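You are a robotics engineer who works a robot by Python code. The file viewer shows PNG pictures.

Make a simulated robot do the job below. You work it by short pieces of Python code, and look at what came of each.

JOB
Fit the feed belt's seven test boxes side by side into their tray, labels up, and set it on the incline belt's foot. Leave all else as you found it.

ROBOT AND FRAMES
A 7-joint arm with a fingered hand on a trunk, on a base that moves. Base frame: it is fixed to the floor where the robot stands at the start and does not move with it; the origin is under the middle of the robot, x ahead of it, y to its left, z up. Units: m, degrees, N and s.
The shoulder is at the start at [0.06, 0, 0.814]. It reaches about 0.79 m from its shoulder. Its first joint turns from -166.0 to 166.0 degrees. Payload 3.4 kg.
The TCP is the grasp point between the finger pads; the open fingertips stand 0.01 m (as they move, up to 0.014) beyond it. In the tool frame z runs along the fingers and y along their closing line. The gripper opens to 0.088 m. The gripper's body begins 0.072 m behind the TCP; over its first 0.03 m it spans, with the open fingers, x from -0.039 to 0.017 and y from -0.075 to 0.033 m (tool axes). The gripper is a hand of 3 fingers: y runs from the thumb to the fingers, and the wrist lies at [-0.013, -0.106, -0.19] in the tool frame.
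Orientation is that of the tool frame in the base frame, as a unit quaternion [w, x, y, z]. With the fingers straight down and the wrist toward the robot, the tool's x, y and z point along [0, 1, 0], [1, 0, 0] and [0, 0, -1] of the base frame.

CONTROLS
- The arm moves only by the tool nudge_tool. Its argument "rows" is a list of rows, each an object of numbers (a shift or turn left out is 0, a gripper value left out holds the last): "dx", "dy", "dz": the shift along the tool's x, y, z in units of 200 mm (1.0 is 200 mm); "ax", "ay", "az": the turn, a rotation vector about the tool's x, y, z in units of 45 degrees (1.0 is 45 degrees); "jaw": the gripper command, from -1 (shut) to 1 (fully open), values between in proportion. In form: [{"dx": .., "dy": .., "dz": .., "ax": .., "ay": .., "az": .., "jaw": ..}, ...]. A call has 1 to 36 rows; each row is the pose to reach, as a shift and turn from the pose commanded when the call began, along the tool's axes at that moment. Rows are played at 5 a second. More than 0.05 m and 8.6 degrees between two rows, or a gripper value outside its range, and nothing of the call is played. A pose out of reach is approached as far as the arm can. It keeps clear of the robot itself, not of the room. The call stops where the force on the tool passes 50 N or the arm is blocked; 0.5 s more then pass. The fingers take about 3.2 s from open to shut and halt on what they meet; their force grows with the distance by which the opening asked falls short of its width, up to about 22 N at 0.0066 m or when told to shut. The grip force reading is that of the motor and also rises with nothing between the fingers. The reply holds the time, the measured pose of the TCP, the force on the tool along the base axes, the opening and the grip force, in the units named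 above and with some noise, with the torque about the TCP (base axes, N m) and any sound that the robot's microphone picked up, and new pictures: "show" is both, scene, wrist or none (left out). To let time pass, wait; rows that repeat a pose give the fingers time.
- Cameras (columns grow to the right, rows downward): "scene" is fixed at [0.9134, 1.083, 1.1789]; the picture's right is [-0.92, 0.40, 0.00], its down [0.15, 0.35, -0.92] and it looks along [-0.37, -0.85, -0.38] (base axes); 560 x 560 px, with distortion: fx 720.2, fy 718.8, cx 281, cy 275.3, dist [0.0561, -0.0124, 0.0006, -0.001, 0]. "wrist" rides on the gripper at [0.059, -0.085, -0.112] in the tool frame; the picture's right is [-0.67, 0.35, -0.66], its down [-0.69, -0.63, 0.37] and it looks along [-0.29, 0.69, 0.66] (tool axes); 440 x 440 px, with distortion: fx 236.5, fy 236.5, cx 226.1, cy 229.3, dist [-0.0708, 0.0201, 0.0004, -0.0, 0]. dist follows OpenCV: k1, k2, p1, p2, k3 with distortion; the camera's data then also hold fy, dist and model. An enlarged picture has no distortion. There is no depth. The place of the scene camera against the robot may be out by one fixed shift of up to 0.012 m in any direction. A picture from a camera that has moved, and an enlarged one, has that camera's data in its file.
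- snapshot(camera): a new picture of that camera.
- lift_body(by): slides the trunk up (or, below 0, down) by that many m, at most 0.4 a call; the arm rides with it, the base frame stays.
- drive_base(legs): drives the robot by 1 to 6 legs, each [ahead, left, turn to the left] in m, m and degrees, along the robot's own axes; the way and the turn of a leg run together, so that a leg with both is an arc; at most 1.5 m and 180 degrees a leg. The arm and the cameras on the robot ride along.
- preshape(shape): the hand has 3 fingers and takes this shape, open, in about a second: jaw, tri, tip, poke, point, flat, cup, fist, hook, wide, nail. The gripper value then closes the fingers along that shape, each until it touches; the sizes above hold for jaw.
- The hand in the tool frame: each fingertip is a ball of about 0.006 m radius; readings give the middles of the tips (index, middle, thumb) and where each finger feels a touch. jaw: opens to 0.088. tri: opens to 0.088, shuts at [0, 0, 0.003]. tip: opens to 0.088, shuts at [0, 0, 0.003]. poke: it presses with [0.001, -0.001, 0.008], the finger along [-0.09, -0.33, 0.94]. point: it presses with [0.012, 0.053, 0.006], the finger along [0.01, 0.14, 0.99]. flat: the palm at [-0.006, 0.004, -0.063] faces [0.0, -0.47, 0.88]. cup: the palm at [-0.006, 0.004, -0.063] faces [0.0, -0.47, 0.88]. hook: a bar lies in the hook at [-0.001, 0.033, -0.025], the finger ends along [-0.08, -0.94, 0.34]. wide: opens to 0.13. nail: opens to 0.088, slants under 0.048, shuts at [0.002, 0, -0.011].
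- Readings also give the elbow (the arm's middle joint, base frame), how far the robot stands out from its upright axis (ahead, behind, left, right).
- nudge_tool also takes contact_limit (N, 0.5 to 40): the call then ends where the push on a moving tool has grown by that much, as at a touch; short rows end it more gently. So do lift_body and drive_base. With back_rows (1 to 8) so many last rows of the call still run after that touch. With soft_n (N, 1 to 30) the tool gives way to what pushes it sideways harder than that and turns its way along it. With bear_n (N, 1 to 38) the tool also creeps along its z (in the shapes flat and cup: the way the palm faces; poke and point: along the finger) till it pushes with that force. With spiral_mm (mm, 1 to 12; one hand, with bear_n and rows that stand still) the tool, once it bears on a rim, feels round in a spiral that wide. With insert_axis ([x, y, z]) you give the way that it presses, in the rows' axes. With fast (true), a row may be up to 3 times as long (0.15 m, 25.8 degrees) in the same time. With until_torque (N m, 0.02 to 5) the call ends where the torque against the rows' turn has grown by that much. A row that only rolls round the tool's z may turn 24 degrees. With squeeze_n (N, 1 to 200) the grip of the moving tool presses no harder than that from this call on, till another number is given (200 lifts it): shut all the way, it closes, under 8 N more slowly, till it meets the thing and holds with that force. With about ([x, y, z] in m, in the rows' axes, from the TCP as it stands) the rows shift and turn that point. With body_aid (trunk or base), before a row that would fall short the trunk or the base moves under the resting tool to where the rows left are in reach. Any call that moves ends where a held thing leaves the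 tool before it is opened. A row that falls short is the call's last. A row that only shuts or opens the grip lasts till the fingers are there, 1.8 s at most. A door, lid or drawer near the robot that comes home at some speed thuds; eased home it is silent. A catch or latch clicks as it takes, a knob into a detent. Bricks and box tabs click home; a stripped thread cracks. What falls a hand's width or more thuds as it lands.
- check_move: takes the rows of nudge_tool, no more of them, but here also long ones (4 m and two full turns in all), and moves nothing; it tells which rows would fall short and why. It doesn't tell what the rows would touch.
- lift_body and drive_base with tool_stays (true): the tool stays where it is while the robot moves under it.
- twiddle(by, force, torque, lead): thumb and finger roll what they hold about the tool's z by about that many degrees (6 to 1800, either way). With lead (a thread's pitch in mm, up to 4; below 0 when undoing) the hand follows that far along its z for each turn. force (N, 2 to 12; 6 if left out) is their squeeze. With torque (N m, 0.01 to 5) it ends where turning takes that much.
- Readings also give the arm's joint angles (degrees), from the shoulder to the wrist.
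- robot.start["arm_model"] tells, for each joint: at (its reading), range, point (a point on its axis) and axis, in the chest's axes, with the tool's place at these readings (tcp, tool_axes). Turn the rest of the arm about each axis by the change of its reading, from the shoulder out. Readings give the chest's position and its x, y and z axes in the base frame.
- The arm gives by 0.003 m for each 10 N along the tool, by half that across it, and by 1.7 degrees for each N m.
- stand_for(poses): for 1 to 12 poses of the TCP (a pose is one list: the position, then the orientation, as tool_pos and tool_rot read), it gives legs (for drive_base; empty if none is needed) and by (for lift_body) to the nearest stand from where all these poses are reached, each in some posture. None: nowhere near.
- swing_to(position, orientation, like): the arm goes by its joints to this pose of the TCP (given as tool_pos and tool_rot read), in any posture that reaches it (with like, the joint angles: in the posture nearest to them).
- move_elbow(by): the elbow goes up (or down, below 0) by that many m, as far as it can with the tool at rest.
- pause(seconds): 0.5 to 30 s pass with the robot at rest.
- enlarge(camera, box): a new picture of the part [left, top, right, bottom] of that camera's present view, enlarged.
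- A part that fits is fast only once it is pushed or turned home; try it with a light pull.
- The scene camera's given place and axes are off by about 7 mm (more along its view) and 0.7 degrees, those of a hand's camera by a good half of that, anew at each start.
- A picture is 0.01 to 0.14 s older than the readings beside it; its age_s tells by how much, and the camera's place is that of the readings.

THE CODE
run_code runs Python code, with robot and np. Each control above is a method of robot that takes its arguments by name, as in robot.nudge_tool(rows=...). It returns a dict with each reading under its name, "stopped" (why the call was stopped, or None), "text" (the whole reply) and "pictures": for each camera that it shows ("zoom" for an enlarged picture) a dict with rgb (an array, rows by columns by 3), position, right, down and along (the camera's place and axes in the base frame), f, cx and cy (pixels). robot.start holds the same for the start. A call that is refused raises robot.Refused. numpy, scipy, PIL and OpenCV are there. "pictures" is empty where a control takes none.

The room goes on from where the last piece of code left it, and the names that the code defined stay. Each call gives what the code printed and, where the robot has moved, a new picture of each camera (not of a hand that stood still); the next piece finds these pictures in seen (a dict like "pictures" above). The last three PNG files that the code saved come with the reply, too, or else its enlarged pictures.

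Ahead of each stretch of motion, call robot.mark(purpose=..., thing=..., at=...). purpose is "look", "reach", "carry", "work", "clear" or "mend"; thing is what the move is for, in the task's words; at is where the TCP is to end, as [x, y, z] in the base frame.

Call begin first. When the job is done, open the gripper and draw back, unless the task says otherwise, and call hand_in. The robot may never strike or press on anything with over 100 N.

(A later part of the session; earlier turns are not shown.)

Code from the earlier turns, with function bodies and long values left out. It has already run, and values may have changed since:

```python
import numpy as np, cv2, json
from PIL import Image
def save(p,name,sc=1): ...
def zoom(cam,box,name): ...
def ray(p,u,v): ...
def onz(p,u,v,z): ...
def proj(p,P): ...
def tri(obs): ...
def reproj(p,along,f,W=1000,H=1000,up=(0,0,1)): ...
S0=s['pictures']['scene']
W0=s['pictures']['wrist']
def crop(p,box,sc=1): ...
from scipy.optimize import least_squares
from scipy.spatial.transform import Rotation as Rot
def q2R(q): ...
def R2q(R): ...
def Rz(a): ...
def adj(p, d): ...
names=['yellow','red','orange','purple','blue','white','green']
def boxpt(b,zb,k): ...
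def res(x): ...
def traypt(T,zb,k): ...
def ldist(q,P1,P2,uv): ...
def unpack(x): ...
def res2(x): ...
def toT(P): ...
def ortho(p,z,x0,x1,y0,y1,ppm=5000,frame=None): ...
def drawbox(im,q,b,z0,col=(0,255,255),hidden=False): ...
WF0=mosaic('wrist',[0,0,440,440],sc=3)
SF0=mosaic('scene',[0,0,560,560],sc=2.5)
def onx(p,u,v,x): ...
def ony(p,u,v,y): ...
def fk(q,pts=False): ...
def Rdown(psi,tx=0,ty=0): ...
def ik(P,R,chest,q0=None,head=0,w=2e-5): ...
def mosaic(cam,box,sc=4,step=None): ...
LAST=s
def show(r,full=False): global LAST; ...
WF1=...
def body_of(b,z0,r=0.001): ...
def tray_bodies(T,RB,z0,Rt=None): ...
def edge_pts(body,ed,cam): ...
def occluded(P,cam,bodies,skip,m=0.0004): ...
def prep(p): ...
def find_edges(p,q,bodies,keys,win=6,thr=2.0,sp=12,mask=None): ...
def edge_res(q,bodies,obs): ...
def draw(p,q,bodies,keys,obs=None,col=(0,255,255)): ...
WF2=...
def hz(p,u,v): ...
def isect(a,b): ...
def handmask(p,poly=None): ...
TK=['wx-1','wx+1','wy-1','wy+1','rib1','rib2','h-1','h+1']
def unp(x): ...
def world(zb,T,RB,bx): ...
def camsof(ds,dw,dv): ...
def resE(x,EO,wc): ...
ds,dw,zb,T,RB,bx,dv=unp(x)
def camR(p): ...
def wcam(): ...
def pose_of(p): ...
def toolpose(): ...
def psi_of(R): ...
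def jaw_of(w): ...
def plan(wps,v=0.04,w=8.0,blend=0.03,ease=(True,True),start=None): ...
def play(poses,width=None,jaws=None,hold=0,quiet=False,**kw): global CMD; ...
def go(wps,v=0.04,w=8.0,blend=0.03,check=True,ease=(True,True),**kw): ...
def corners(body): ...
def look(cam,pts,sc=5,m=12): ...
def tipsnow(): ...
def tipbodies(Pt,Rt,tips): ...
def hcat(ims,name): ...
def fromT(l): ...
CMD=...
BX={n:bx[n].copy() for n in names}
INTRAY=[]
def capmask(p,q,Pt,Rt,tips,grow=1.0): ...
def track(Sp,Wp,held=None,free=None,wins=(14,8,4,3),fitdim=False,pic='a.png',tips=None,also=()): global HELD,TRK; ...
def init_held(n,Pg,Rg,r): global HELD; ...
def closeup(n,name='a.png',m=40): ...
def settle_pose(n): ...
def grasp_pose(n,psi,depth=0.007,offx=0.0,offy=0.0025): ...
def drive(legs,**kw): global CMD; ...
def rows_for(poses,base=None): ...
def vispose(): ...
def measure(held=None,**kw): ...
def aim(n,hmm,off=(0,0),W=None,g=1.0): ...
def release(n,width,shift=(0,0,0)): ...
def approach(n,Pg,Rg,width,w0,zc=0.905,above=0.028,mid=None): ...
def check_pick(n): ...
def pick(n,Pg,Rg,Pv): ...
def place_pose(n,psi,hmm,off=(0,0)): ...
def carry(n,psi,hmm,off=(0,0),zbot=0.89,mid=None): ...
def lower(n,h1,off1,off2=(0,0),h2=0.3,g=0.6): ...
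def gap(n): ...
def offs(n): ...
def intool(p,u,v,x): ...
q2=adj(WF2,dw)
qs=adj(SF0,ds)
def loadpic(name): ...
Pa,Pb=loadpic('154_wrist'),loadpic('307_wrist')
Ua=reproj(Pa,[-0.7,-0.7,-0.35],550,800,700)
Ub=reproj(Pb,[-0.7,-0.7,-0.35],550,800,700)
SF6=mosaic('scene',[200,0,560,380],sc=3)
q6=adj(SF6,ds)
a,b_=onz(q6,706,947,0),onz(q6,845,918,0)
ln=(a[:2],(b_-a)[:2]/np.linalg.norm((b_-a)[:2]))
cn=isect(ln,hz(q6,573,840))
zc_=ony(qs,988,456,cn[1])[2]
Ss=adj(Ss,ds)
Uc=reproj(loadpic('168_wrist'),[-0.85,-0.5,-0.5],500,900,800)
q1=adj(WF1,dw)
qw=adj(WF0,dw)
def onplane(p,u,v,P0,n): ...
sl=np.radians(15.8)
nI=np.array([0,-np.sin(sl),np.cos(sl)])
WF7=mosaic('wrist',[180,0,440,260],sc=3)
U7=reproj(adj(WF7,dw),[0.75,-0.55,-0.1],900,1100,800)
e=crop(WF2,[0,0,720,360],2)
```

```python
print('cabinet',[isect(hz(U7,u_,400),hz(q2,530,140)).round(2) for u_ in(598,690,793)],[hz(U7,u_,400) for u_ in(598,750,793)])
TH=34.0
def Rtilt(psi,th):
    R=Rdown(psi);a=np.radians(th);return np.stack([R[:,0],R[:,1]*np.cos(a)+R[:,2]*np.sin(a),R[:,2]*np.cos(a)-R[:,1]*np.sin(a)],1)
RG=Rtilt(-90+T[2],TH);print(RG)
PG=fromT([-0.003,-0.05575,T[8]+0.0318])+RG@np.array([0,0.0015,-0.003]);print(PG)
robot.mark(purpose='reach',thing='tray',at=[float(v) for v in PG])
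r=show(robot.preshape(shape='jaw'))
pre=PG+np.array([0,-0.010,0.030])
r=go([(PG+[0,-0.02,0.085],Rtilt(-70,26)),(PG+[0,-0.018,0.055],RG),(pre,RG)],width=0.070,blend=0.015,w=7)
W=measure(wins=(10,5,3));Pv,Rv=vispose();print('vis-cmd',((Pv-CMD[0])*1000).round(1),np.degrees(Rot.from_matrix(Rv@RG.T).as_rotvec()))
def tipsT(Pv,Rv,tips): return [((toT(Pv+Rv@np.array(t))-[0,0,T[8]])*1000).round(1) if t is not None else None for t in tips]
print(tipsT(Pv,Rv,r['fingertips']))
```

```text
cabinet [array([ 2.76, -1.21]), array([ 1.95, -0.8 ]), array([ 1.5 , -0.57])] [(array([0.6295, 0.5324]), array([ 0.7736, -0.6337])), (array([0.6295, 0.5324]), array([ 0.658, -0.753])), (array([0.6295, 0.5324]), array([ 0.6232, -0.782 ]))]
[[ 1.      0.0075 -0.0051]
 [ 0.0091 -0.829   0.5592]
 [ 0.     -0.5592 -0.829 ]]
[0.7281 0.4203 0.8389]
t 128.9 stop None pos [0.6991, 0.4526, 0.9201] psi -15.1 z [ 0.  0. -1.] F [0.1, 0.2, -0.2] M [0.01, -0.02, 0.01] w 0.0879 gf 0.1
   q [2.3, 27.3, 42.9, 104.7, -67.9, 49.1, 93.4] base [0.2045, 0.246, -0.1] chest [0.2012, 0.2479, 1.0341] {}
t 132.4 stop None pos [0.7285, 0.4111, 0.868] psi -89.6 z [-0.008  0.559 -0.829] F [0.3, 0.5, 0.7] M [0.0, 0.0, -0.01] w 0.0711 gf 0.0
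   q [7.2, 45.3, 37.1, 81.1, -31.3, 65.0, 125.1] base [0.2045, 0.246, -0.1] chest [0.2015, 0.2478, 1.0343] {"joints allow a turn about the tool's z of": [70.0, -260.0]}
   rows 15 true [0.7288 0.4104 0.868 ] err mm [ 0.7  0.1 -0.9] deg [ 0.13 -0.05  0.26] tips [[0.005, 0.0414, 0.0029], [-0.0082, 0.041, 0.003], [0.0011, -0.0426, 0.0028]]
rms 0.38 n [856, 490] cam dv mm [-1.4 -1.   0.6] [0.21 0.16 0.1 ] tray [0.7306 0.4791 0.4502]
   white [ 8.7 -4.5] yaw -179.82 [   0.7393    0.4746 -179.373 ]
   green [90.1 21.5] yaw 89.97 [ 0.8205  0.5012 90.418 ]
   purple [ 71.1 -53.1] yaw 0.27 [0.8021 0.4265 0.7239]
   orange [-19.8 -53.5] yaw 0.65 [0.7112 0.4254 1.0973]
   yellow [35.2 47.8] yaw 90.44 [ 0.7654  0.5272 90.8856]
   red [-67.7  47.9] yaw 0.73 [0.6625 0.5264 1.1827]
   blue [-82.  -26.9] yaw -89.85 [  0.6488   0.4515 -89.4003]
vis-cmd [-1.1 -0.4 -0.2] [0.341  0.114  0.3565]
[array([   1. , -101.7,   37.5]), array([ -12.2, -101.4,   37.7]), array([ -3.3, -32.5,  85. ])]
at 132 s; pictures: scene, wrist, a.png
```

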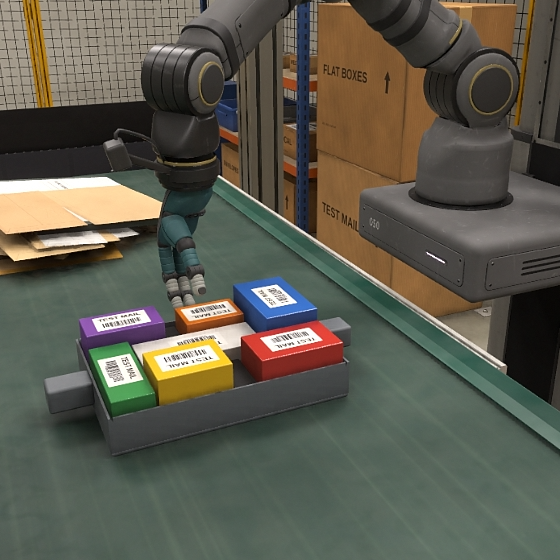

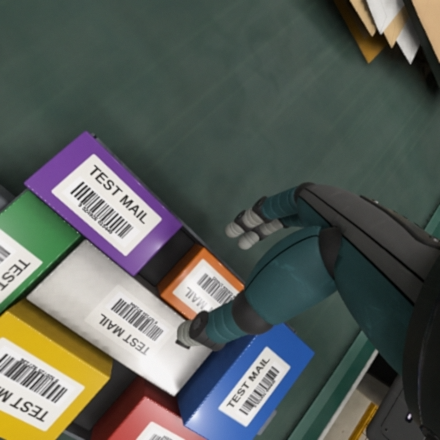

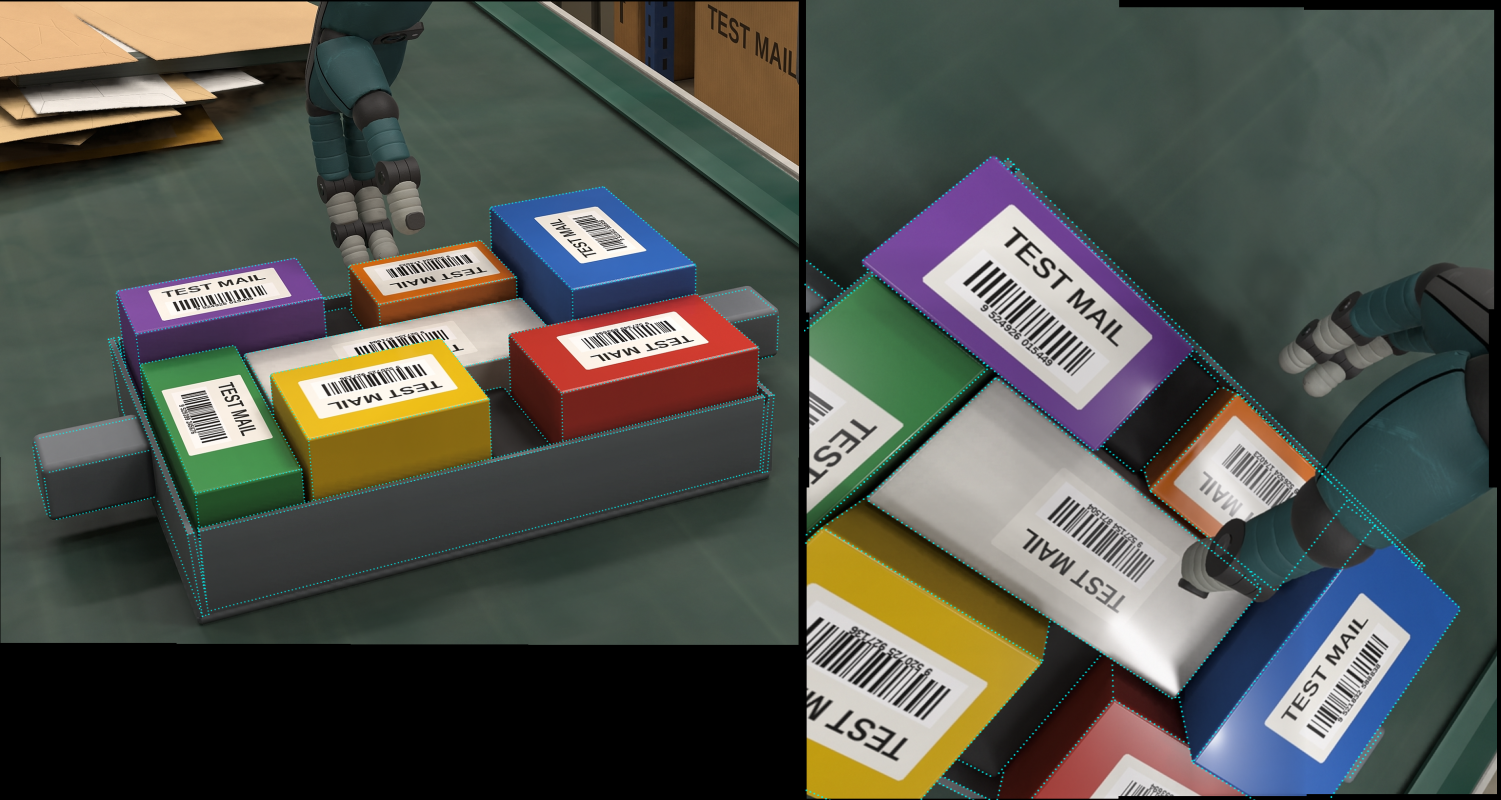

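```python
PG2=PG+RG@np.array([0,-0.0005,0.002])+0.6*(CMD[0]-Pv)
r=go([(PG2,RG)],v=0.012,contact_limit=3)
if not r['stopped']:
    r=play([tuple(CMD)],jaws=[-1],squeeze_n=200);print(r['text'])
    W=measure(wins=(14,8,4,3));Pv,Rv=vispose();print('vis-cmd',((Pv-CMD[0])*1000).round(1))
    print(tipsT(Pv,Rv,r['fingertips']),tipsT(Pv,Rv,r.get('touch',[])))
    hcat([crop(TRK['Sp'],[600,300,1200,800])['rgb'],crop(TRK['Wp'],[400,450,1000,950])['rgb']],'b.png')
```

```text
t 134.3 stop None pos [0.7291, 0.4213, 0.8386] psi -89.4 z [-0.007  0.559 -0.829] F [0.7, -0.3, 0.1] M [0.0, 0.03, 0.02] w 0.0711 gf 0.1
   q [5.8, 49.6, 37.1, 80.4, -34.5, 62.4, 127.8] base [0.2045, 0.246, -0.1] chest [0.2015, 0.2478, 1.0343] {"joints allow a turn about the tool's z of": [70.0, -60.0]}
   rows 5 true [0.729  0.4212 0.8376] err mm [ 0.2 -0.9 -0.1] deg [-0.02 -0.18  0.26] tips [[0.005, 0.0414, 0.0029], [-0.0082, 0.041, 0.003], [0.0011, -0.0426, 0.0028]]
t 139.5 stop None pos [0.7292, 0.4214, 0.8386] psi -89.4 z [-0.007  0.551 -0.834] F [0.9, -0.3, 2.3] M [-0.3, -0.01, 0.03] w 0.0502 gf 21.6
   q [5.4, 49.7, 36.9, 80.2, -34.8, 62.8, 128.0] base [0.2045, 0.246, -0.1] chest [0.2014, 0.2478, 1.0343] {'mean force': [0.37, 0.11, 1.27], 'touch': [[0.005, 0.0281, 0.005], [-0.0104, 0.0302, 0.0069], [0.0004, -0.0305, 0.0005]], "joints allow a turn about the tool's z of": [70.0, -60.0]}
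   rows 1 true [0.7284 0.4217 0.8381] err mm [-0.4 -0.3  0.4] deg [-0.63 -0.1   0.33] tips [[0.005, 0.0309, 0.0036], [-0.0086, 0.0319, 0.003], [0.0003, -0.033, 0.0024]]
clock: 139.5
tool_pos: [0.7292, 0.4214, 0.8386]
tool_rot: [-0.288, 0.958, 0.005, -0.002]
ft_force: [0.9, -0.3, 2.3]
mean force: [0.37, 0.11, 1.27]
torque: [-0.3, -0.01, 0.03]
grip_width: 0.0502
grasp_force: 21.6
shape: jaw
fingertips: [[0.005, 0.0309, 0.0036], [-0.0086, 0.0319, 0.003], [0.0003, -0.033, 0.0024]]
touch: [[0.005, 0.0281, 0.005], [-0.0104, 0.0302, 0.0069], [0.0004, -0.0305, 0.0005]]
joint angles: [5.4, 49.7, 36.9, 80.2, -34.8, 62.8, 128.0]
elbow: [0.4792, 0.2431, 1.1826]
joints allow a turn about the tool's z of: [70.0, -60.0]
trunk travel left (down, up): [-0.507, 0.083]
robot x, y, heading: [0.2045, 0.246, -0.1]
stands out: [0.604, 0.264, 0.275, 0.262]
chest position: [0.2014, 0.2478, 1.0343]
chest axes: [[1.0, -0.0017, 0.0], [0.0017, 1.0, -0.0008], [0.0, 0.0008, 1.0]]
rms 0.31 n [813, 418] cam dv mm [ 0.1 -1.8  0.2] [0.15 0.24 0.17] tray [0.7306 0.4794 0.4643]
   white [ 8.7 -5.2] yaw -179.82 [   0.7393    0.4743 -179.3524]
   green [90.1 21.2] yaw 90.02 [ 0.8205  0.5013 90.4892]
   purple [ 71.  -53.6] yaw 0.21 [0.802  0.4264 0.6728]
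   orange [-19.9 -54.5] yaw -0.14 [0.7111 0.4247 0.3209]
   yellow [35.2 47.4] yaw 90.39 [ 0.7654  0.527  90.8583]
   red [-67.8  47.3] yaw 0.63 [0.6624 0.5262 1.0976]
   blue [-82.1 -27.3] yaw -89.78 [  0.6487   0.4514 -89.3185]
vis-cmd [-0.9 -2.   0.8]
[array([  2. , -83. ,  12.9]), array([-11.6, -84.3,  12.9]), array([ -3.1, -30.4,  49.2])] [array([  1.9, -79.9,  13.3]), array([-13.5, -80.7,  10.6]), array([ -3. , -33.5,  49.5])]
at 142 s; pictures: scene, wrist, a.png, b.png
```

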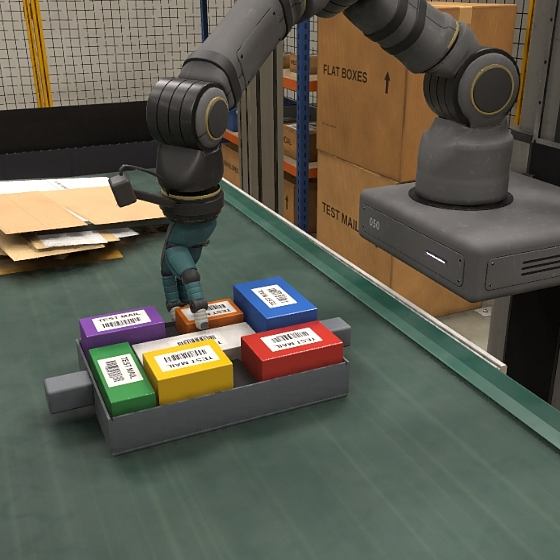

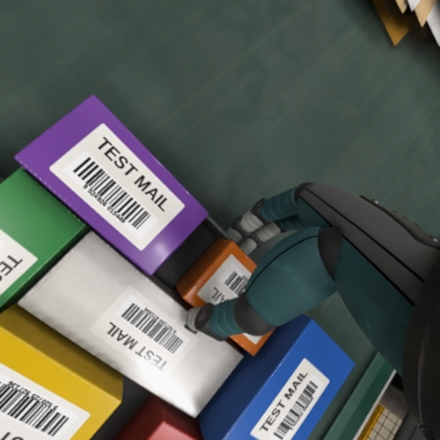

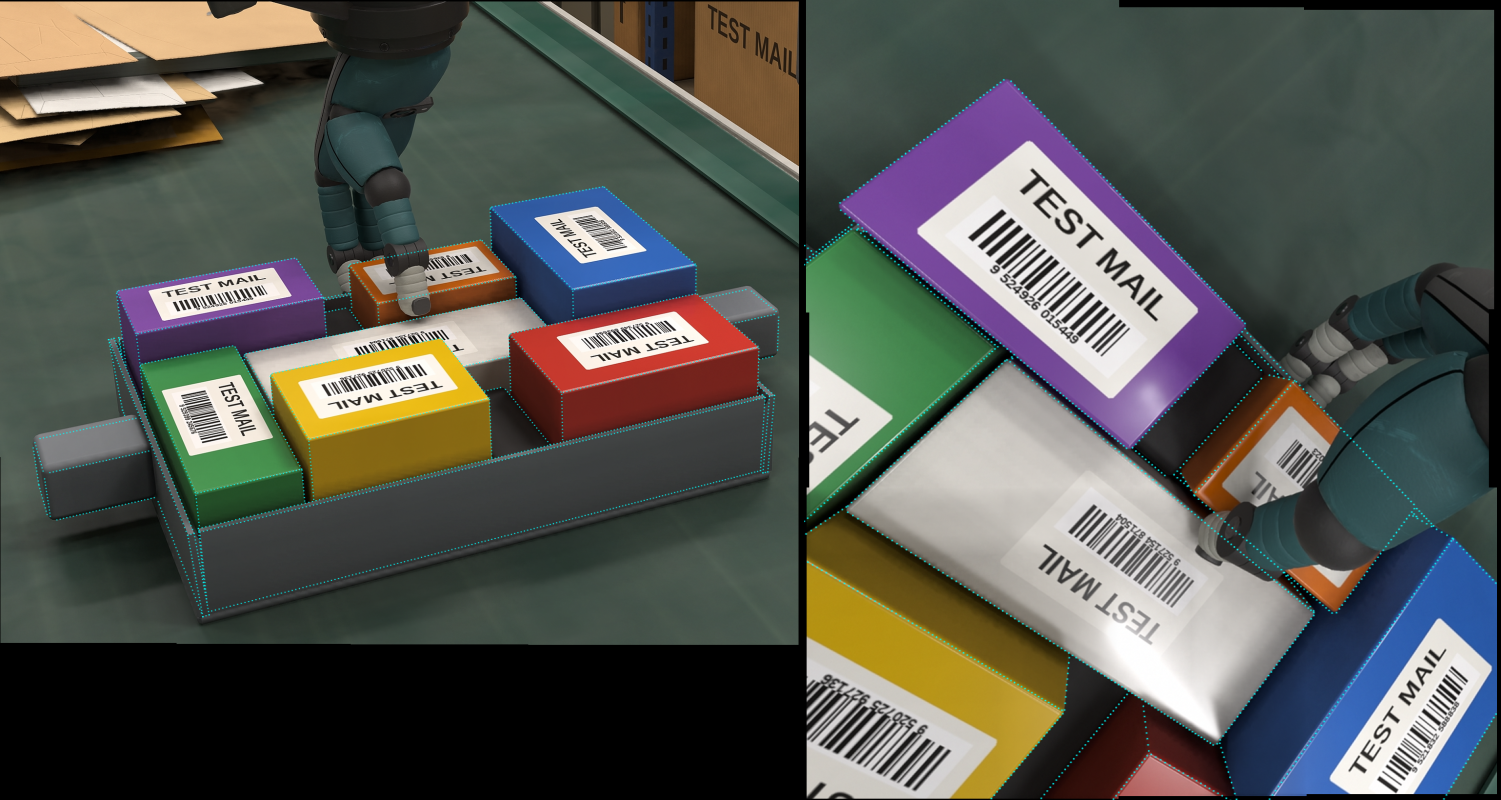

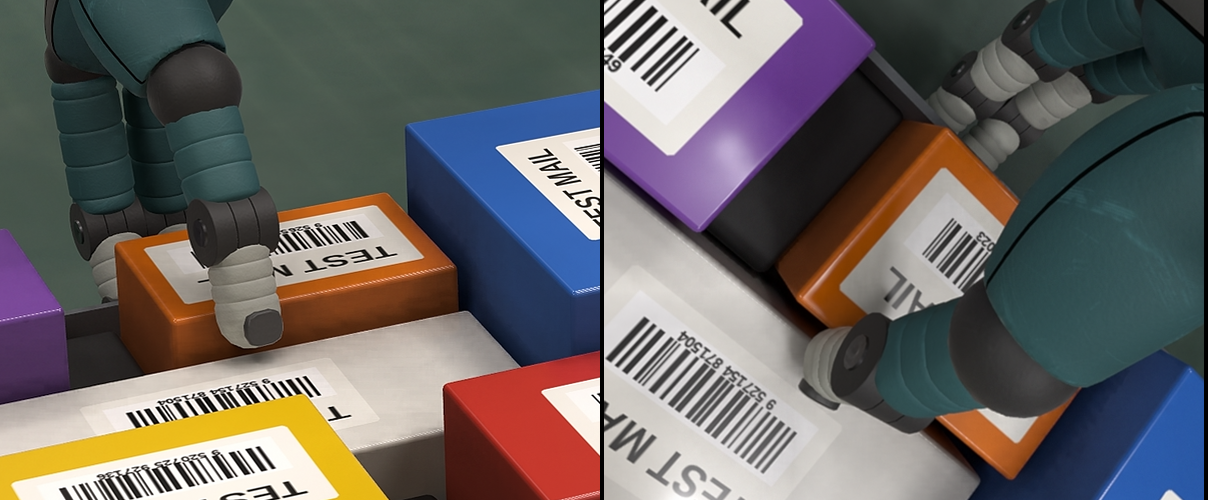

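```python
# tray and boxes as one rigid set, in the tray's frame
def local_set():
    W=TRK['W'];Rr=Rz(T[2]);o=np.array([T[0],T[1],zb])
    return {k:(Rr.T@(W[k][0]-o),Rr.T@W[k][1],W[k][2],W[k][3]) for k in TK+names}
LS=local_set()
def posed(o,R): return {k:(o+R@c,R@Rl,h,r_) for k,(c,Rl,h,r_) in LS.items()}
TH_IN=(Rv.T@(np.array([T[0],T[1],zb])-Pv),Rv.T@Rz(T[2]));TH0=TH_IN;WG0=TRK['Wp']
def inhand(Wp,wins=(20,12,6,3),pic=None):
    global TH_IN
    Pt,Rt=pose_of(Wp);q=adj(Wp,dw);m=capmask(Wp,q,Pt,Rt,LAST['fingertips'],1.1)
    def bld(x):
        dR=Rot.from_rotvec(x[3:]*15).as_matrix();return dR@TH_IN[0]+x[:3],dR@TH_IN[1]
    def Wof(x):
        o,R=bld(x);return posed(Pt+Rt@o,Rt@R)
    x=np.zeros(6);keys=[n for n in names if n!='orange']
    for win in wins:
        EO=find_edges(Wp,q,Wof(x),keys,win=win,mask=m)
        so=least_squares(lambda x:np.r_[x/0.01,edge_res(q,Wof(x),EO)],x,x_scale=1e-3,max_nfev=15);x=so.x
    Wn=Wof(x);TH_IN=bld(x)
    d=np.degrees(Rot.from_matrix(TH0[1].T@TH_IN[1]).as_rotvec())
    loc=lambda t:((TH_IN[1].T@(np.array(t)-TH_IN[0])-[0,0,T[8]])*1000).round(1)
    print('in hand: turn about tray axes',d.round(2),'rms %.2f'%np.sqrt(np.mean(so.fun**2)),'tcp',loc([0,0,0]),'tips',[loc(t) for t in LAST['fingertips']],'touch',[loc(t) if t else None for t in LAST.get('touch',[])])
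    if pic: Image.fromarray(cv2.resize(draw(Wp,q,Wn,names),None,fx=.7,fy=.7,interpolation=cv2.INTER_AREA)).save(pic)
inhand(WG0,wins=(4,3));TH0=TH_IN
robot.mark(purpose='carry',thing='tray',at=[1.32,-0.24,0.87])
r=go([(CMD[0]+[0,0,0.012],CMD[1])],v=0.004,hold=2)
Wp=mosaic('wrist',[0,60,330,440],sc=3);inhand(Wp,pic='a.png');Sp=mosaic('scene',[30,260,360,465],sc=4);save(Sp,'b.png')
```

```text
in hand: turn about tray axes [0.01 0.   0.  ] rms 0.19 tcp [ -3.2 -59.3  33. ] tips [array([  2., -83.,  13.]), array([-11.6, -84.3,  12.9]), array([ -3.1, -30.4,  49.3])] touch [array([  1.9, -79.9,  13.3]), array([-13.5, -80.7,  10.6]), array([ -3. , -33.5,  49.5])]
t 143.3 stop None pos [0.7288, 0.4217, 0.8473] psi -89.3 z [-0.009  0.55  -0.835] F [0.4, -0.1, -6.7] M [-0.37, 0.05, 0.0] w 0.0432 gf 22.2
   q [5.4, 48.6, 37.2, 80.0, -34.1, 64.0, 127.7] base [0.2045, 0.246, -0.1] chest [0.2027, 0.2474, 1.0339] {'mean force': [0.39, -0.11, -6.13], 'touch': [[0.0055, 0.0263, 0.0045], [-0.0104, 0.0287, 0.0072], [-0.0003, -0.0267, 0.001]], "joints allow a turn about the tool's z of": [70.0, -70.0]}
   rows 7 true [0.7289 0.4213 0.8478] err mm [ 0.1 -0.8 -1.8] deg [-0.67  0.04  0.26] tips [[0.0048, 0.0285, 0.0033], [-0.0083, 0.0295, 0.0032], [-0.0001, -0.0291, 0.0029]]
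in hand: turn about tray axes [-1.32  4.27  0.49] rms 0.55 tcp [ -3.  -60.   36.1] tips [array([  3.2, -81.5,  17.5]), array([ -9.9, -82.4,  16.1]), array([ -4.1, -34.4,  50.3])] touch [array([  3.8, -79. ,  17.8]), array([-11.8, -79.4,  13.1]), array([ -4.3, -37.5,  50.5])]
at 145 s; pictures: scene, wrist, a.png, b.png
```

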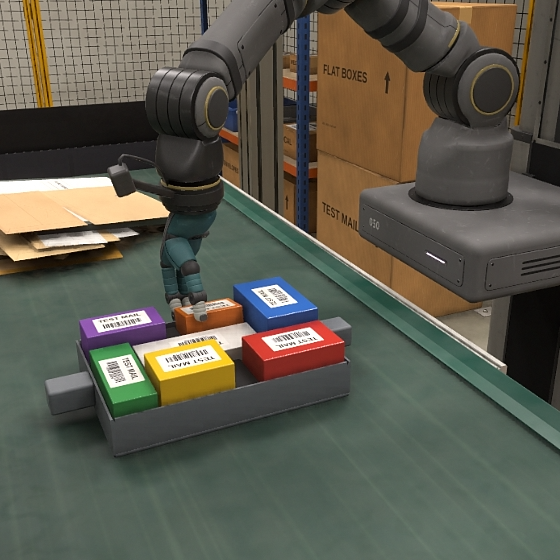

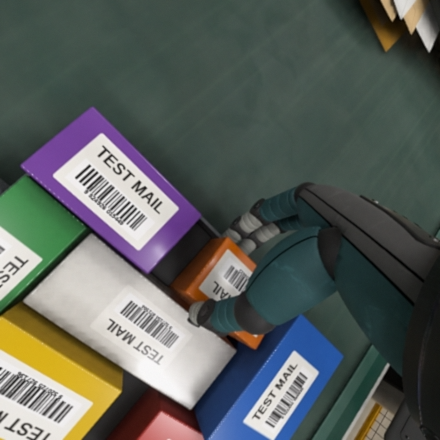

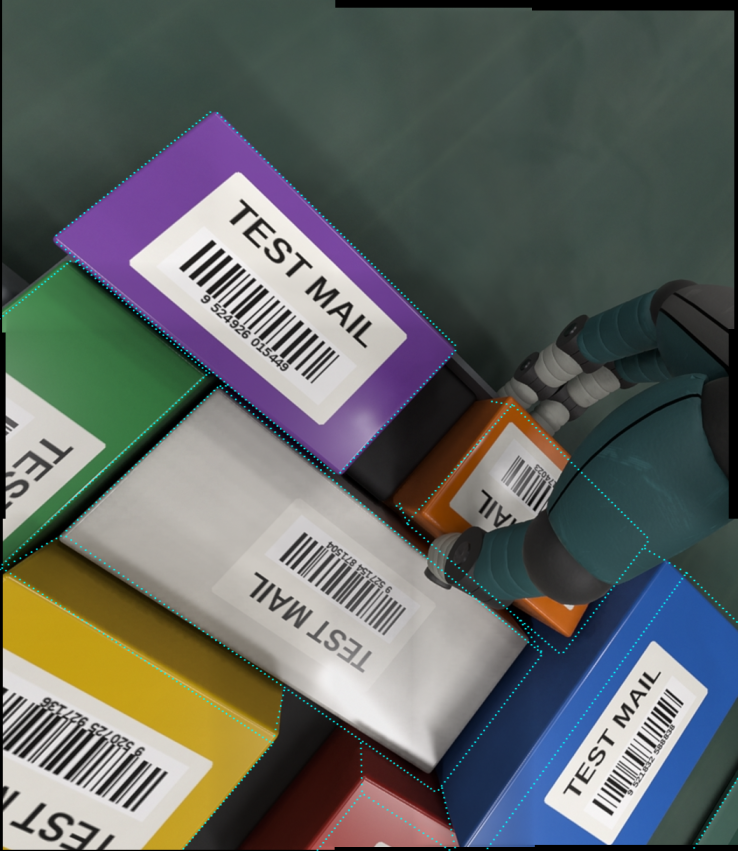

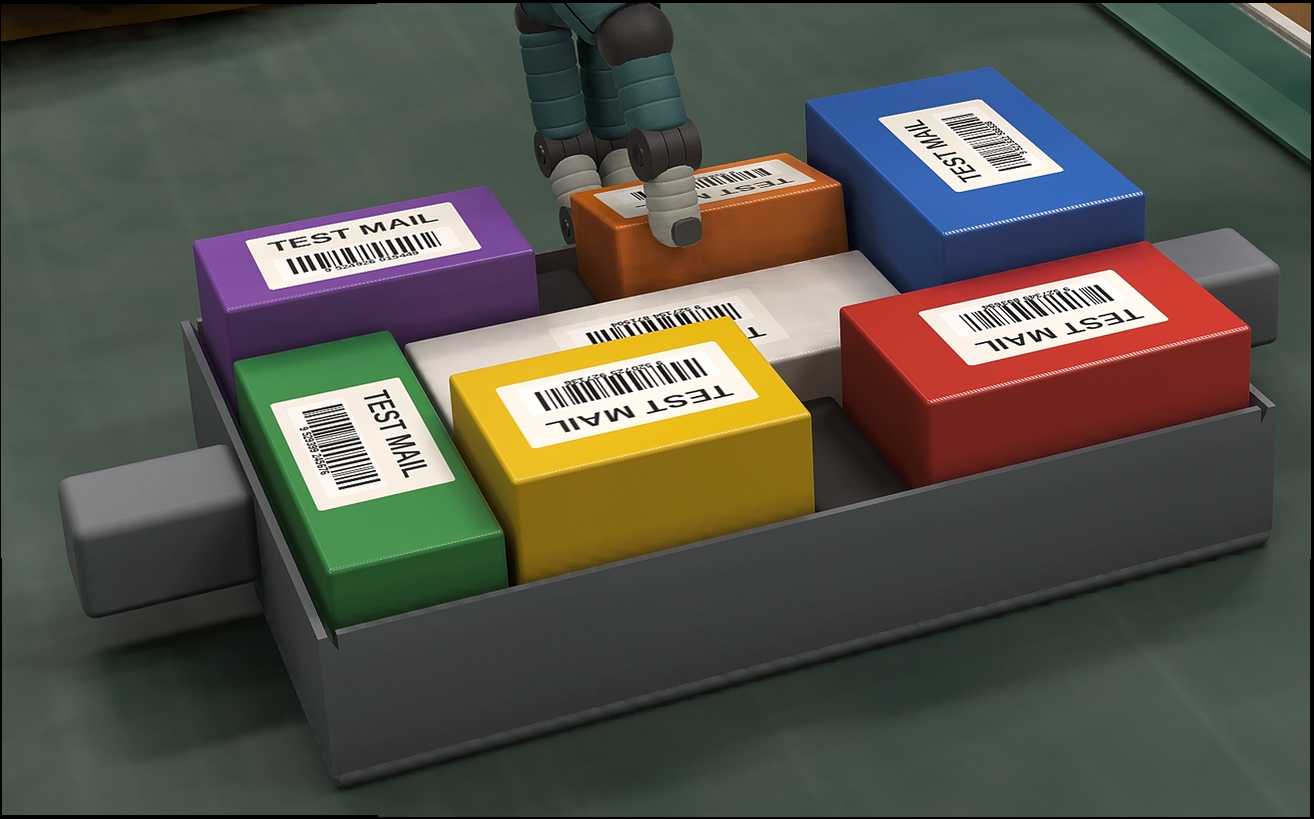

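```python
qS=adj(Sp,ds)
def lpt(n,k): # corner of a box in the tray frame, k in tray directions
    c,Rl,h,_=LS[n];sg=np.sign(Rl.T@np.array(k,float));return c+Rl@(h*sg)
pts=[(traypt(np.r_[0,0,0,T[3:]],0,k),uv) for k,uv in {('so',1,-1):(181,323),('so',1,1):(317,641),('so',-1,1):(1275,404),('bot',1,1):(337,786),('bot',-1,1):(1268,543),('lo',1,1):(338,635)}.items()]
pts+=[(lpt(n,k),uv) for n,k,uv in [('blue',(-1,-1,1),(992,66)),('blue',(1,-1,1),(804,102)),('blue',(-1,1,1),(1145,193)),('purple',(1,-1,1),(192,240)),('purple',(-1,-1,1),(490,185)),('red',(-1,1,1),(1252,326)),('yellow',(1,-1,1),(449,376)),('green',(1,-1,1),(233,361))]]
L=np.array([p for p,_ in pts]);UV=np.array([u for _,u in pts])
so=least_squares(lambda x:(proj(qS,np.array([T[0],T[1],zb])+x[:3]+L@(Rz(T[2])@Rot.from_rotvec(x[3:]).as_matrix()).T)-UV).ravel(),np.zeros(6),x_scale=1e-3)
x=so.x;print(x[:3]*1000,np.degrees(x[3:]),np.abs(so.fun).max())
oT,RT=np.array([T[0],T[1],zb])+x[:3],Rz(T[2])@Rot.from_rotvec(x[3:]).as_matrix()
print('corner heights',[(sx,sy,round((oT+RT@[sx*.113,sy*.078,0])[2]*1000-zb*1000,1)) for sx in(-1,1) for sy in(-1,1)])
save(Wp,'a.png')
```

```text
[-0.9415  0.5609 -0.5533] [0.2353 0.036  0.4942] 2.434386648920963
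corner heights [(-1, -1, np.float64(-0.8)), (-1, 1, np.float64(-0.2)), (1, -1, np.float64(-0.9)), (1, 1, np.float64(-0.3))]
at 145 s; pictures: a.png
```

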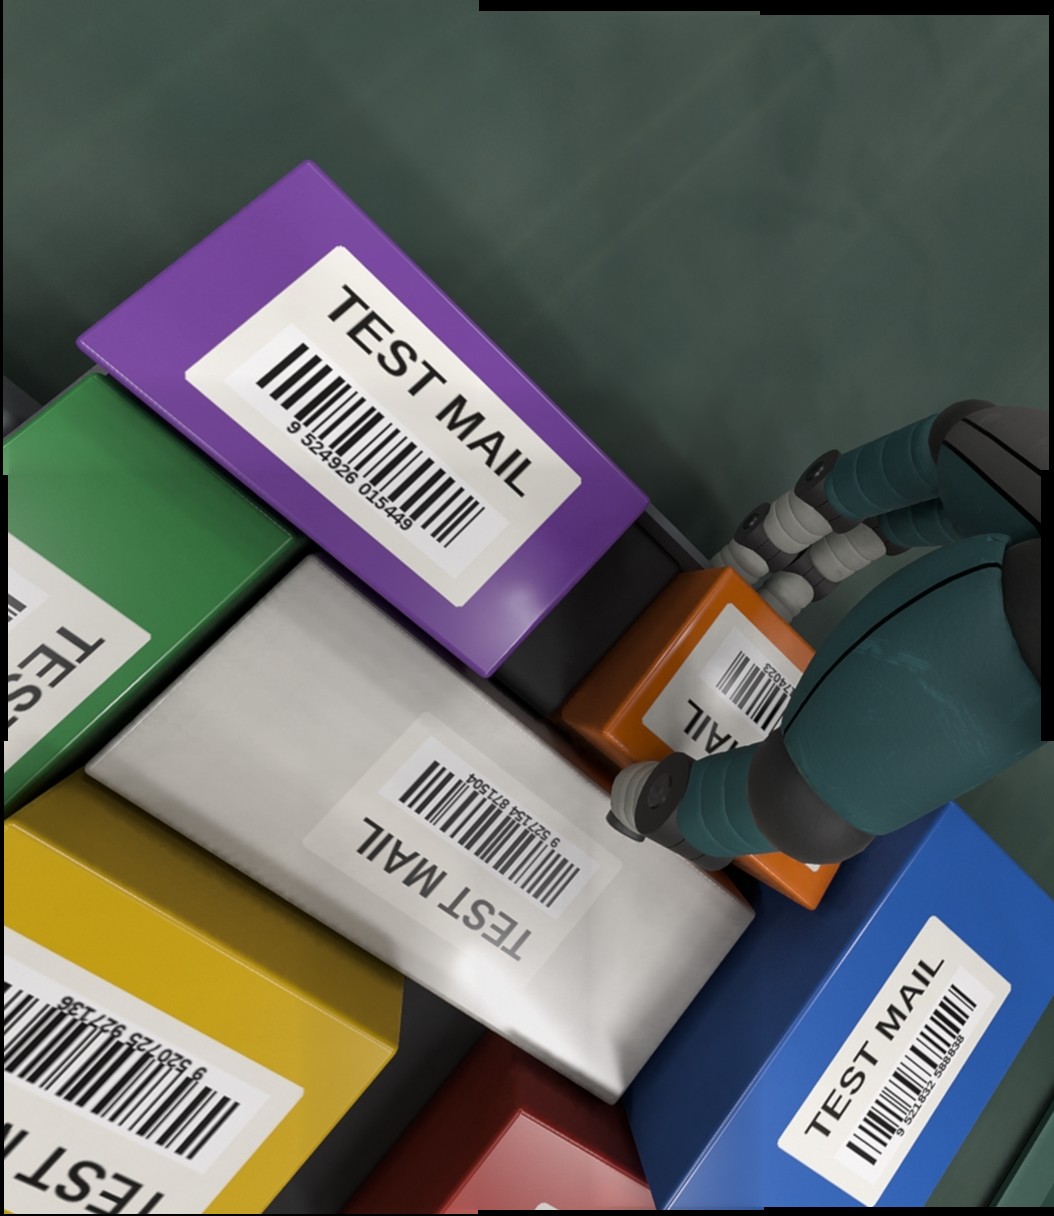

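```python
r=show(robot.pause(seconds=0.6))
T[0]+=-0.0009;T[1]+=0.0012;T[2]+=0.49
for n in names:
    c=fromT(LS[n][0]);BX[n][:2]=c[:2];BX[n][2]+=0.49
Wp=mosaic('wrist',[0,60,330,440],sc=3);Sp=mosaic('scene',[30,200,360,465],sc=5)
Pt,Rt=pose_of(Wp);qS=adj(Sp,ds)
# first guess of the tipped orange box
ph=np.radians(10);Ro=Rz(T[2])@Rot.from_rotvec([ph,0,0]).as_matrix();co=fromT([-0.020,-0.077+0.034*np.tan(ph),T[8]])+Ro@np.array([0,0.0213,0.02475])
HELD=(Rt.T@(co-Pt),Rt.T@Ro);INTRAY.remove('orange')
W=track(Sp,Wp,'orange',wins=(16,10,6,3));Pv,Rv=vispose()
print(tipsT(Pv,Rv,r['fingertips']),tipsT(Pv,Rv,r.get('touch',[])),r['fingertips']);closeup('orange','b.png',100)
```

```text
t 148.1 stop None pos [0.7291, 0.4215, 0.8475] psi -89.3 z [-0.009  0.548 -0.836] F [-0.5, 0.1, -5.3] M [-0.38, -0.03, 0.0] w 0.0432 gf 22.3
   q [5.4, 48.6, 37.1, 80.0, -34.2, 64.0, 127.7] base [0.2045, 0.246, -0.1] chest [0.2027, 0.2474, 1.0339] {'mean force': [0.0, -0.05, -5.72], 'touch': [[0.004, 0.0272, 0.0048], [-0.0088, 0.0279, 0.0072], [0.0006, -0.026, 0.0006]]}
rms 0.32 n [817, 436] cam dv mm [-0.7 -0.4 -0.3] [-0.06  0.25  0.3 ] tray [0.731  0.4802 0.3395]
   white [ 8.6 -4.2] yaw -179.96 [   0.7396    0.4761 -179.6251]
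   green [90.1 21.5] yaw 90.08 [ 0.821   0.5023 90.4201]
   purple [ 71.  -52.9] yaw 0.37 [0.8023 0.4277 0.7121]
   yellow [35.2 47.7] yaw 90.45 [ 0.7659  0.5281 90.7923]
   red [-67.9  47.6] yaw 0.76 [0.6629 0.5274 1.1006]
   blue [-82.1 -27. ] yaw -89.77 [  0.649    0.4528 -89.4338]
  held orange centre in tray mm [-19.7 -51.9  33.1] yaw -1.89 up [ -1.44 -14.93] dims [61.6 42.6 49.5] in hand [-17.5   0.9  15. ] bottom over floor -0.6
[array([  0.8, -83.3,  23.9]), array([-11.4, -83.1,  23.6]), array([ -3.7, -34.1,  56. ])] [array([  0.9, -80.1,  23.5]), array([-12. , -79.5,  21.2]), array([ -3. , -37.9,  56.2])] [[0.0039, 0.0297, 0.0027], [-0.0083, 0.0295, 0.0032], [-0.0001, -0.0291, 0.0029]]
    (0, -1, 1) nv1 n11 -0.2/0.8 | (0, 1, 1) nv2 n12 0.1/1.2 | (1, -1, 1) nv1 n4 -0.0/2.0 | (2, -1, 1) nv1 n6 -0.2/0.1
    (1, 1, 1) nv2 n12 -1.2/0.1 | (2, 1, 1) nv2 n4 1.0/1.3
at 150 s; pictures: scene, wrist, a.png, b.png
```

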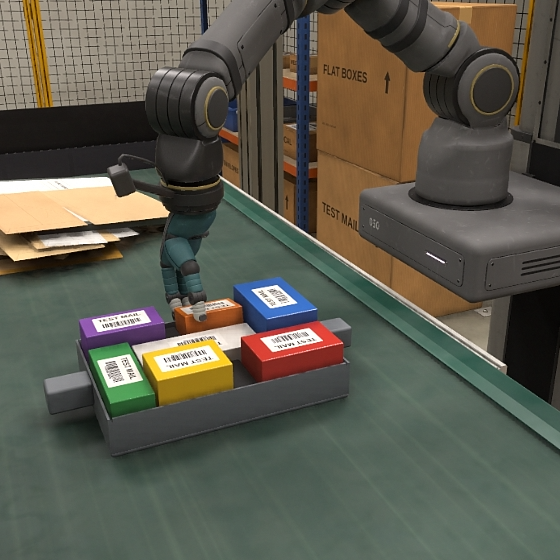

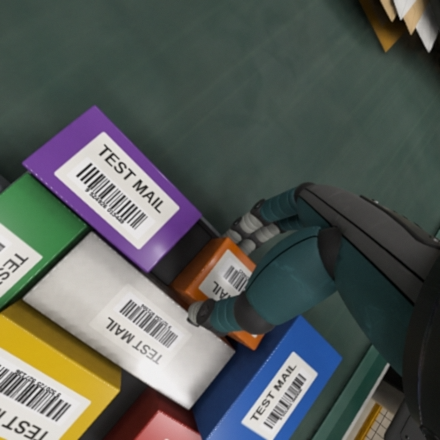

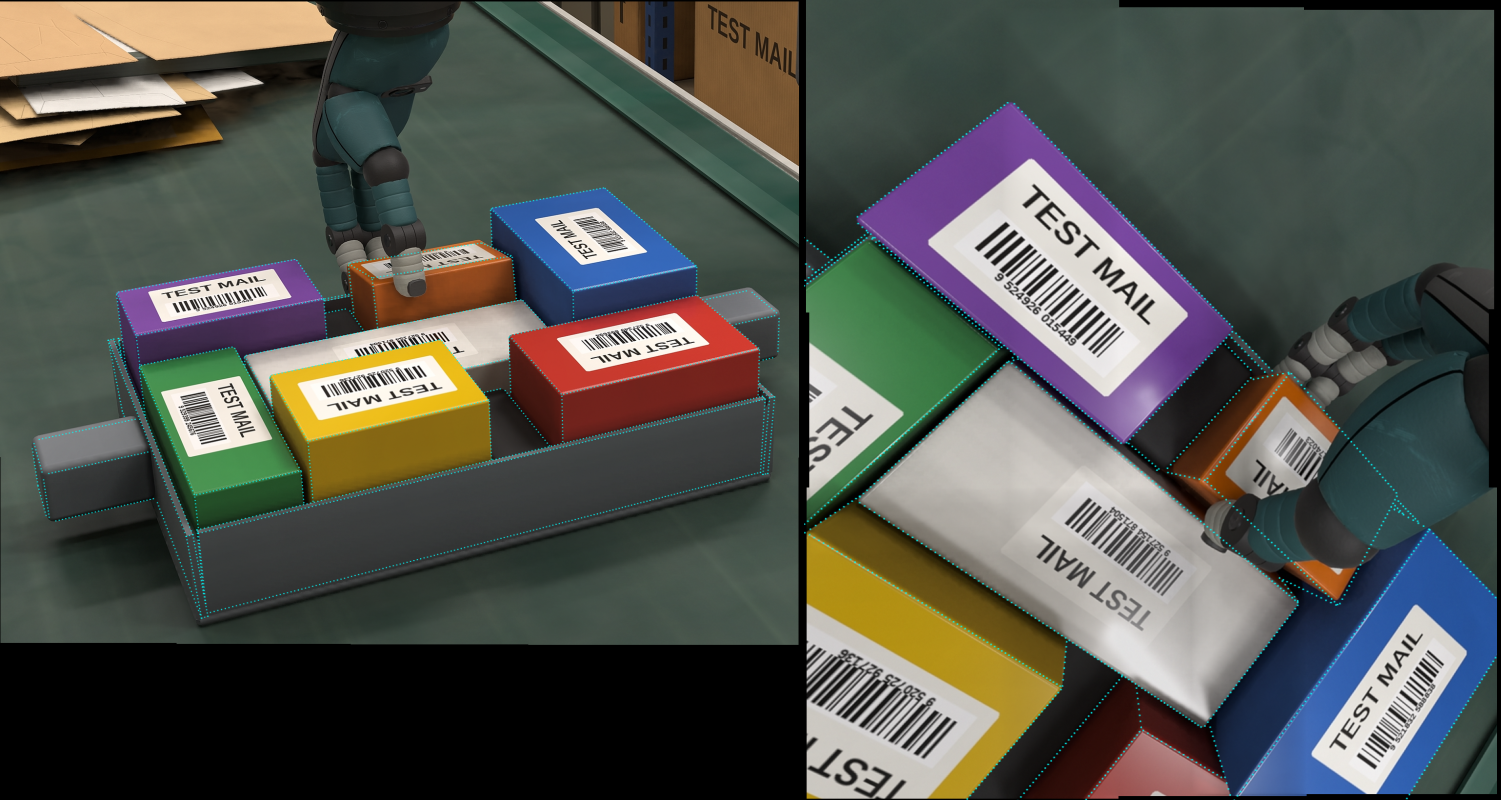

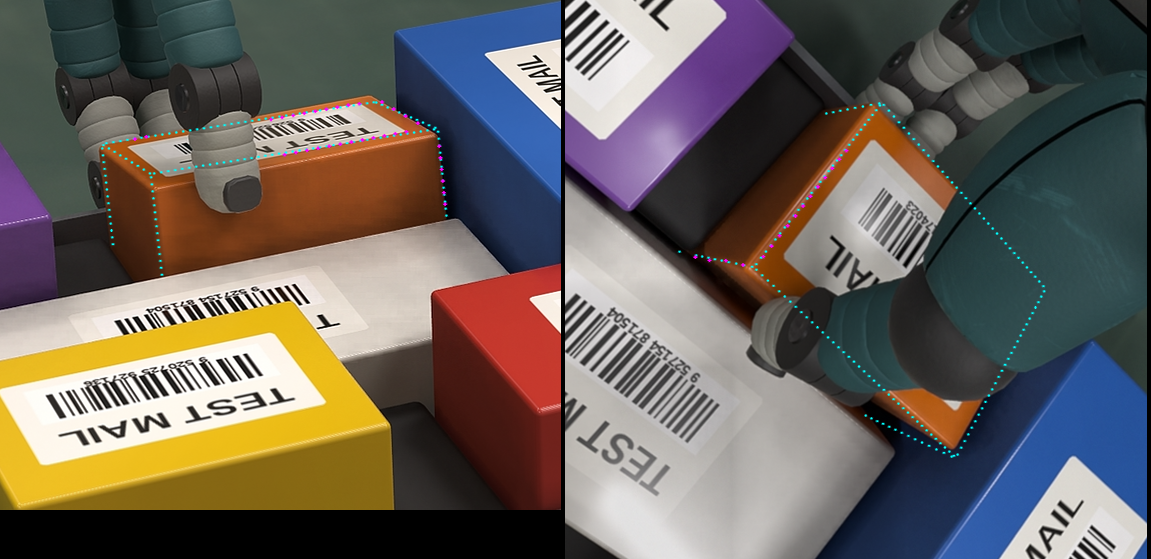

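```python
LS=local_set()
TH_IN=(Rv.T@(np.array([T[0],T[1],zb])-Pv),Rv.T@Rz(T[2]));TH0=TH_IN;inhand(Wp,wins=(4,3));TH0=TH_IN
def wshot(): return robot.enlarge(camera='wrist',box=[0,100,340,440])['pictures']['zoom']
inhand(wshot(),wins=(4,2))
r=go([(CMD[0]+[0,0,0.010],CMD[1])],v=0.003,hold=2)
p1=wshot();r1=r
r=show(robot.pause(seconds=2));p2=wshot();r2=r
LAST=r1;inhand(p1,wins=(12,8,4,2));LAST=r2;inhand(p2,wins=(8,4,2))
Wp=mosaic('wrist',[0,60,330,440],sc=3);inhand(Wp,pic='a.png',wins=(12,6,3));Sp=mosaic('scene',[30,260,360,465],sc=4);save(Sp,'b.png')
```

```text
in hand: turn about tray axes [0.08 0.01 0.01] rms 0.21 tcp [ -3.4 -60.   42.5] tips [array([  0.8, -83.4,  24. ]), array([-11.4, -83.1,  23.8]), array([ -3.8, -34.1,  56. ])] touch [array([  0.8, -80.1,  23.6]), array([-12. , -79.6,  21.3]), array([ -3. , -37.9,  56.2])]
in hand: turn about tray axes [0.2  0.04 0.03] rms 0.25 tcp [ -3.5 -60.   42.8] tips [array([  0.7, -83.4,  24.3]), array([-11.5, -83.1,  24.1]), array([ -3.9, -34. ,  56.2])] touch [array([  0.7, -80.2,  23.9]), array([-12.1, -79.6,  21.6]), array([ -3.1, -37.9,  56.4])]
t 154.2 stop None pos [0.7301, 0.4228, 0.8573] psi -89.5 z [-0.009  0.547 -0.837] F [0.2, 0.0, -5.2] M [-0.39, 0.01, 0.04] w 0.0429 gf 22.2
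   q [5.5, 47.6, 37.5, 79.5, -33.4, 65.3, 127.2] base [0.2045, 0.246, -0.1] chest [0.2027, 0.2474, 1.0339] {'mean force': [-0.12, 0.16, -6.25], 'touch': [[0.0042, 0.027, 0.0052], [-0.0081, 0.0286, 0.0071], [-0.0004, -0.026, 0.0013]], "joints allow a turn about the tool's z of": [70.0, -250.0]}
   rows 8 true [0.7286 0.4216 0.8589] err mm [-0.2 -0.4 -0.7] deg [-0.74  0.01  0.36] tips [[0.0039, 0.0297, 0.0027], [-0.0083, 0.0295, 0.0032], [-0.0001, -0.0291, 0.0029]]
t 156.4 stop None pos [0.7301, 0.4228, 0.8571] psi -89.5 z [-0.009  0.547 -0.837] F [0.9, -0.1, -6.2] M [-0.4, 0.0, 0.02] w 0.0429 gf 21.9
   q [5.5, 47.6, 37.4, 79.5, -33.5, 65.3, 127.2] base [0.2045, 0.246, -0.1] chest [0.2027, 0.2474, 1.0339] {'mean force': [0.02, -0.06, -6.18], 'touch': [[0.0033, 0.0272, 0.0051], [-0.0099, 0.0278, 0.0071], [0.0005, -0.0258, 0.0008]]}
in hand: turn about tray axes [ 0.45 -0.13  0.38] rms 0.25 tcp [ -3.2 -60.   42.9] tips [array([  0.7, -83.5,  24.6]), array([-11.5, -83.1,  24.3]), array([ -3.4, -33.9,  56.2])] touch [array([  1. , -79.8,  23.9]), array([-11.3, -80.3,  21.6]), array([ -3.7, -37.4,  55.9])]
in hand: turn about tray axes [ 0.46 -0.13  0.38] rms 0.25 tcp [ -3.2 -60.   42.9] tips [array([  0.7, -83.5,  24.6]), array([-11.5, -83.1,  24.4]), array([ -3.4, -33.9,  56.2])] touch [array([  0.1, -80.1,  23.9]), array([-13.1, -79.6,  22. ]), array([ -2.8, -37.8,  56.2])]
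in hand: turn about tray axes [0.38 0.04 0.18] rms 0.21 tcp [ -3.1 -60.   42.8] tips [array([  1. , -83.5,  24.5]), array([-11.2, -83.2,  24.2]), array([ -3.4, -34. ,  56.1])] touch [array([  0.4, -80.1,  23.8]), array([-12.8, -79.6,  21.8]), array([ -2.8, -37.9,  56.1])]
at 159 s; pictures: scene, wrist, a.png, b.png
```

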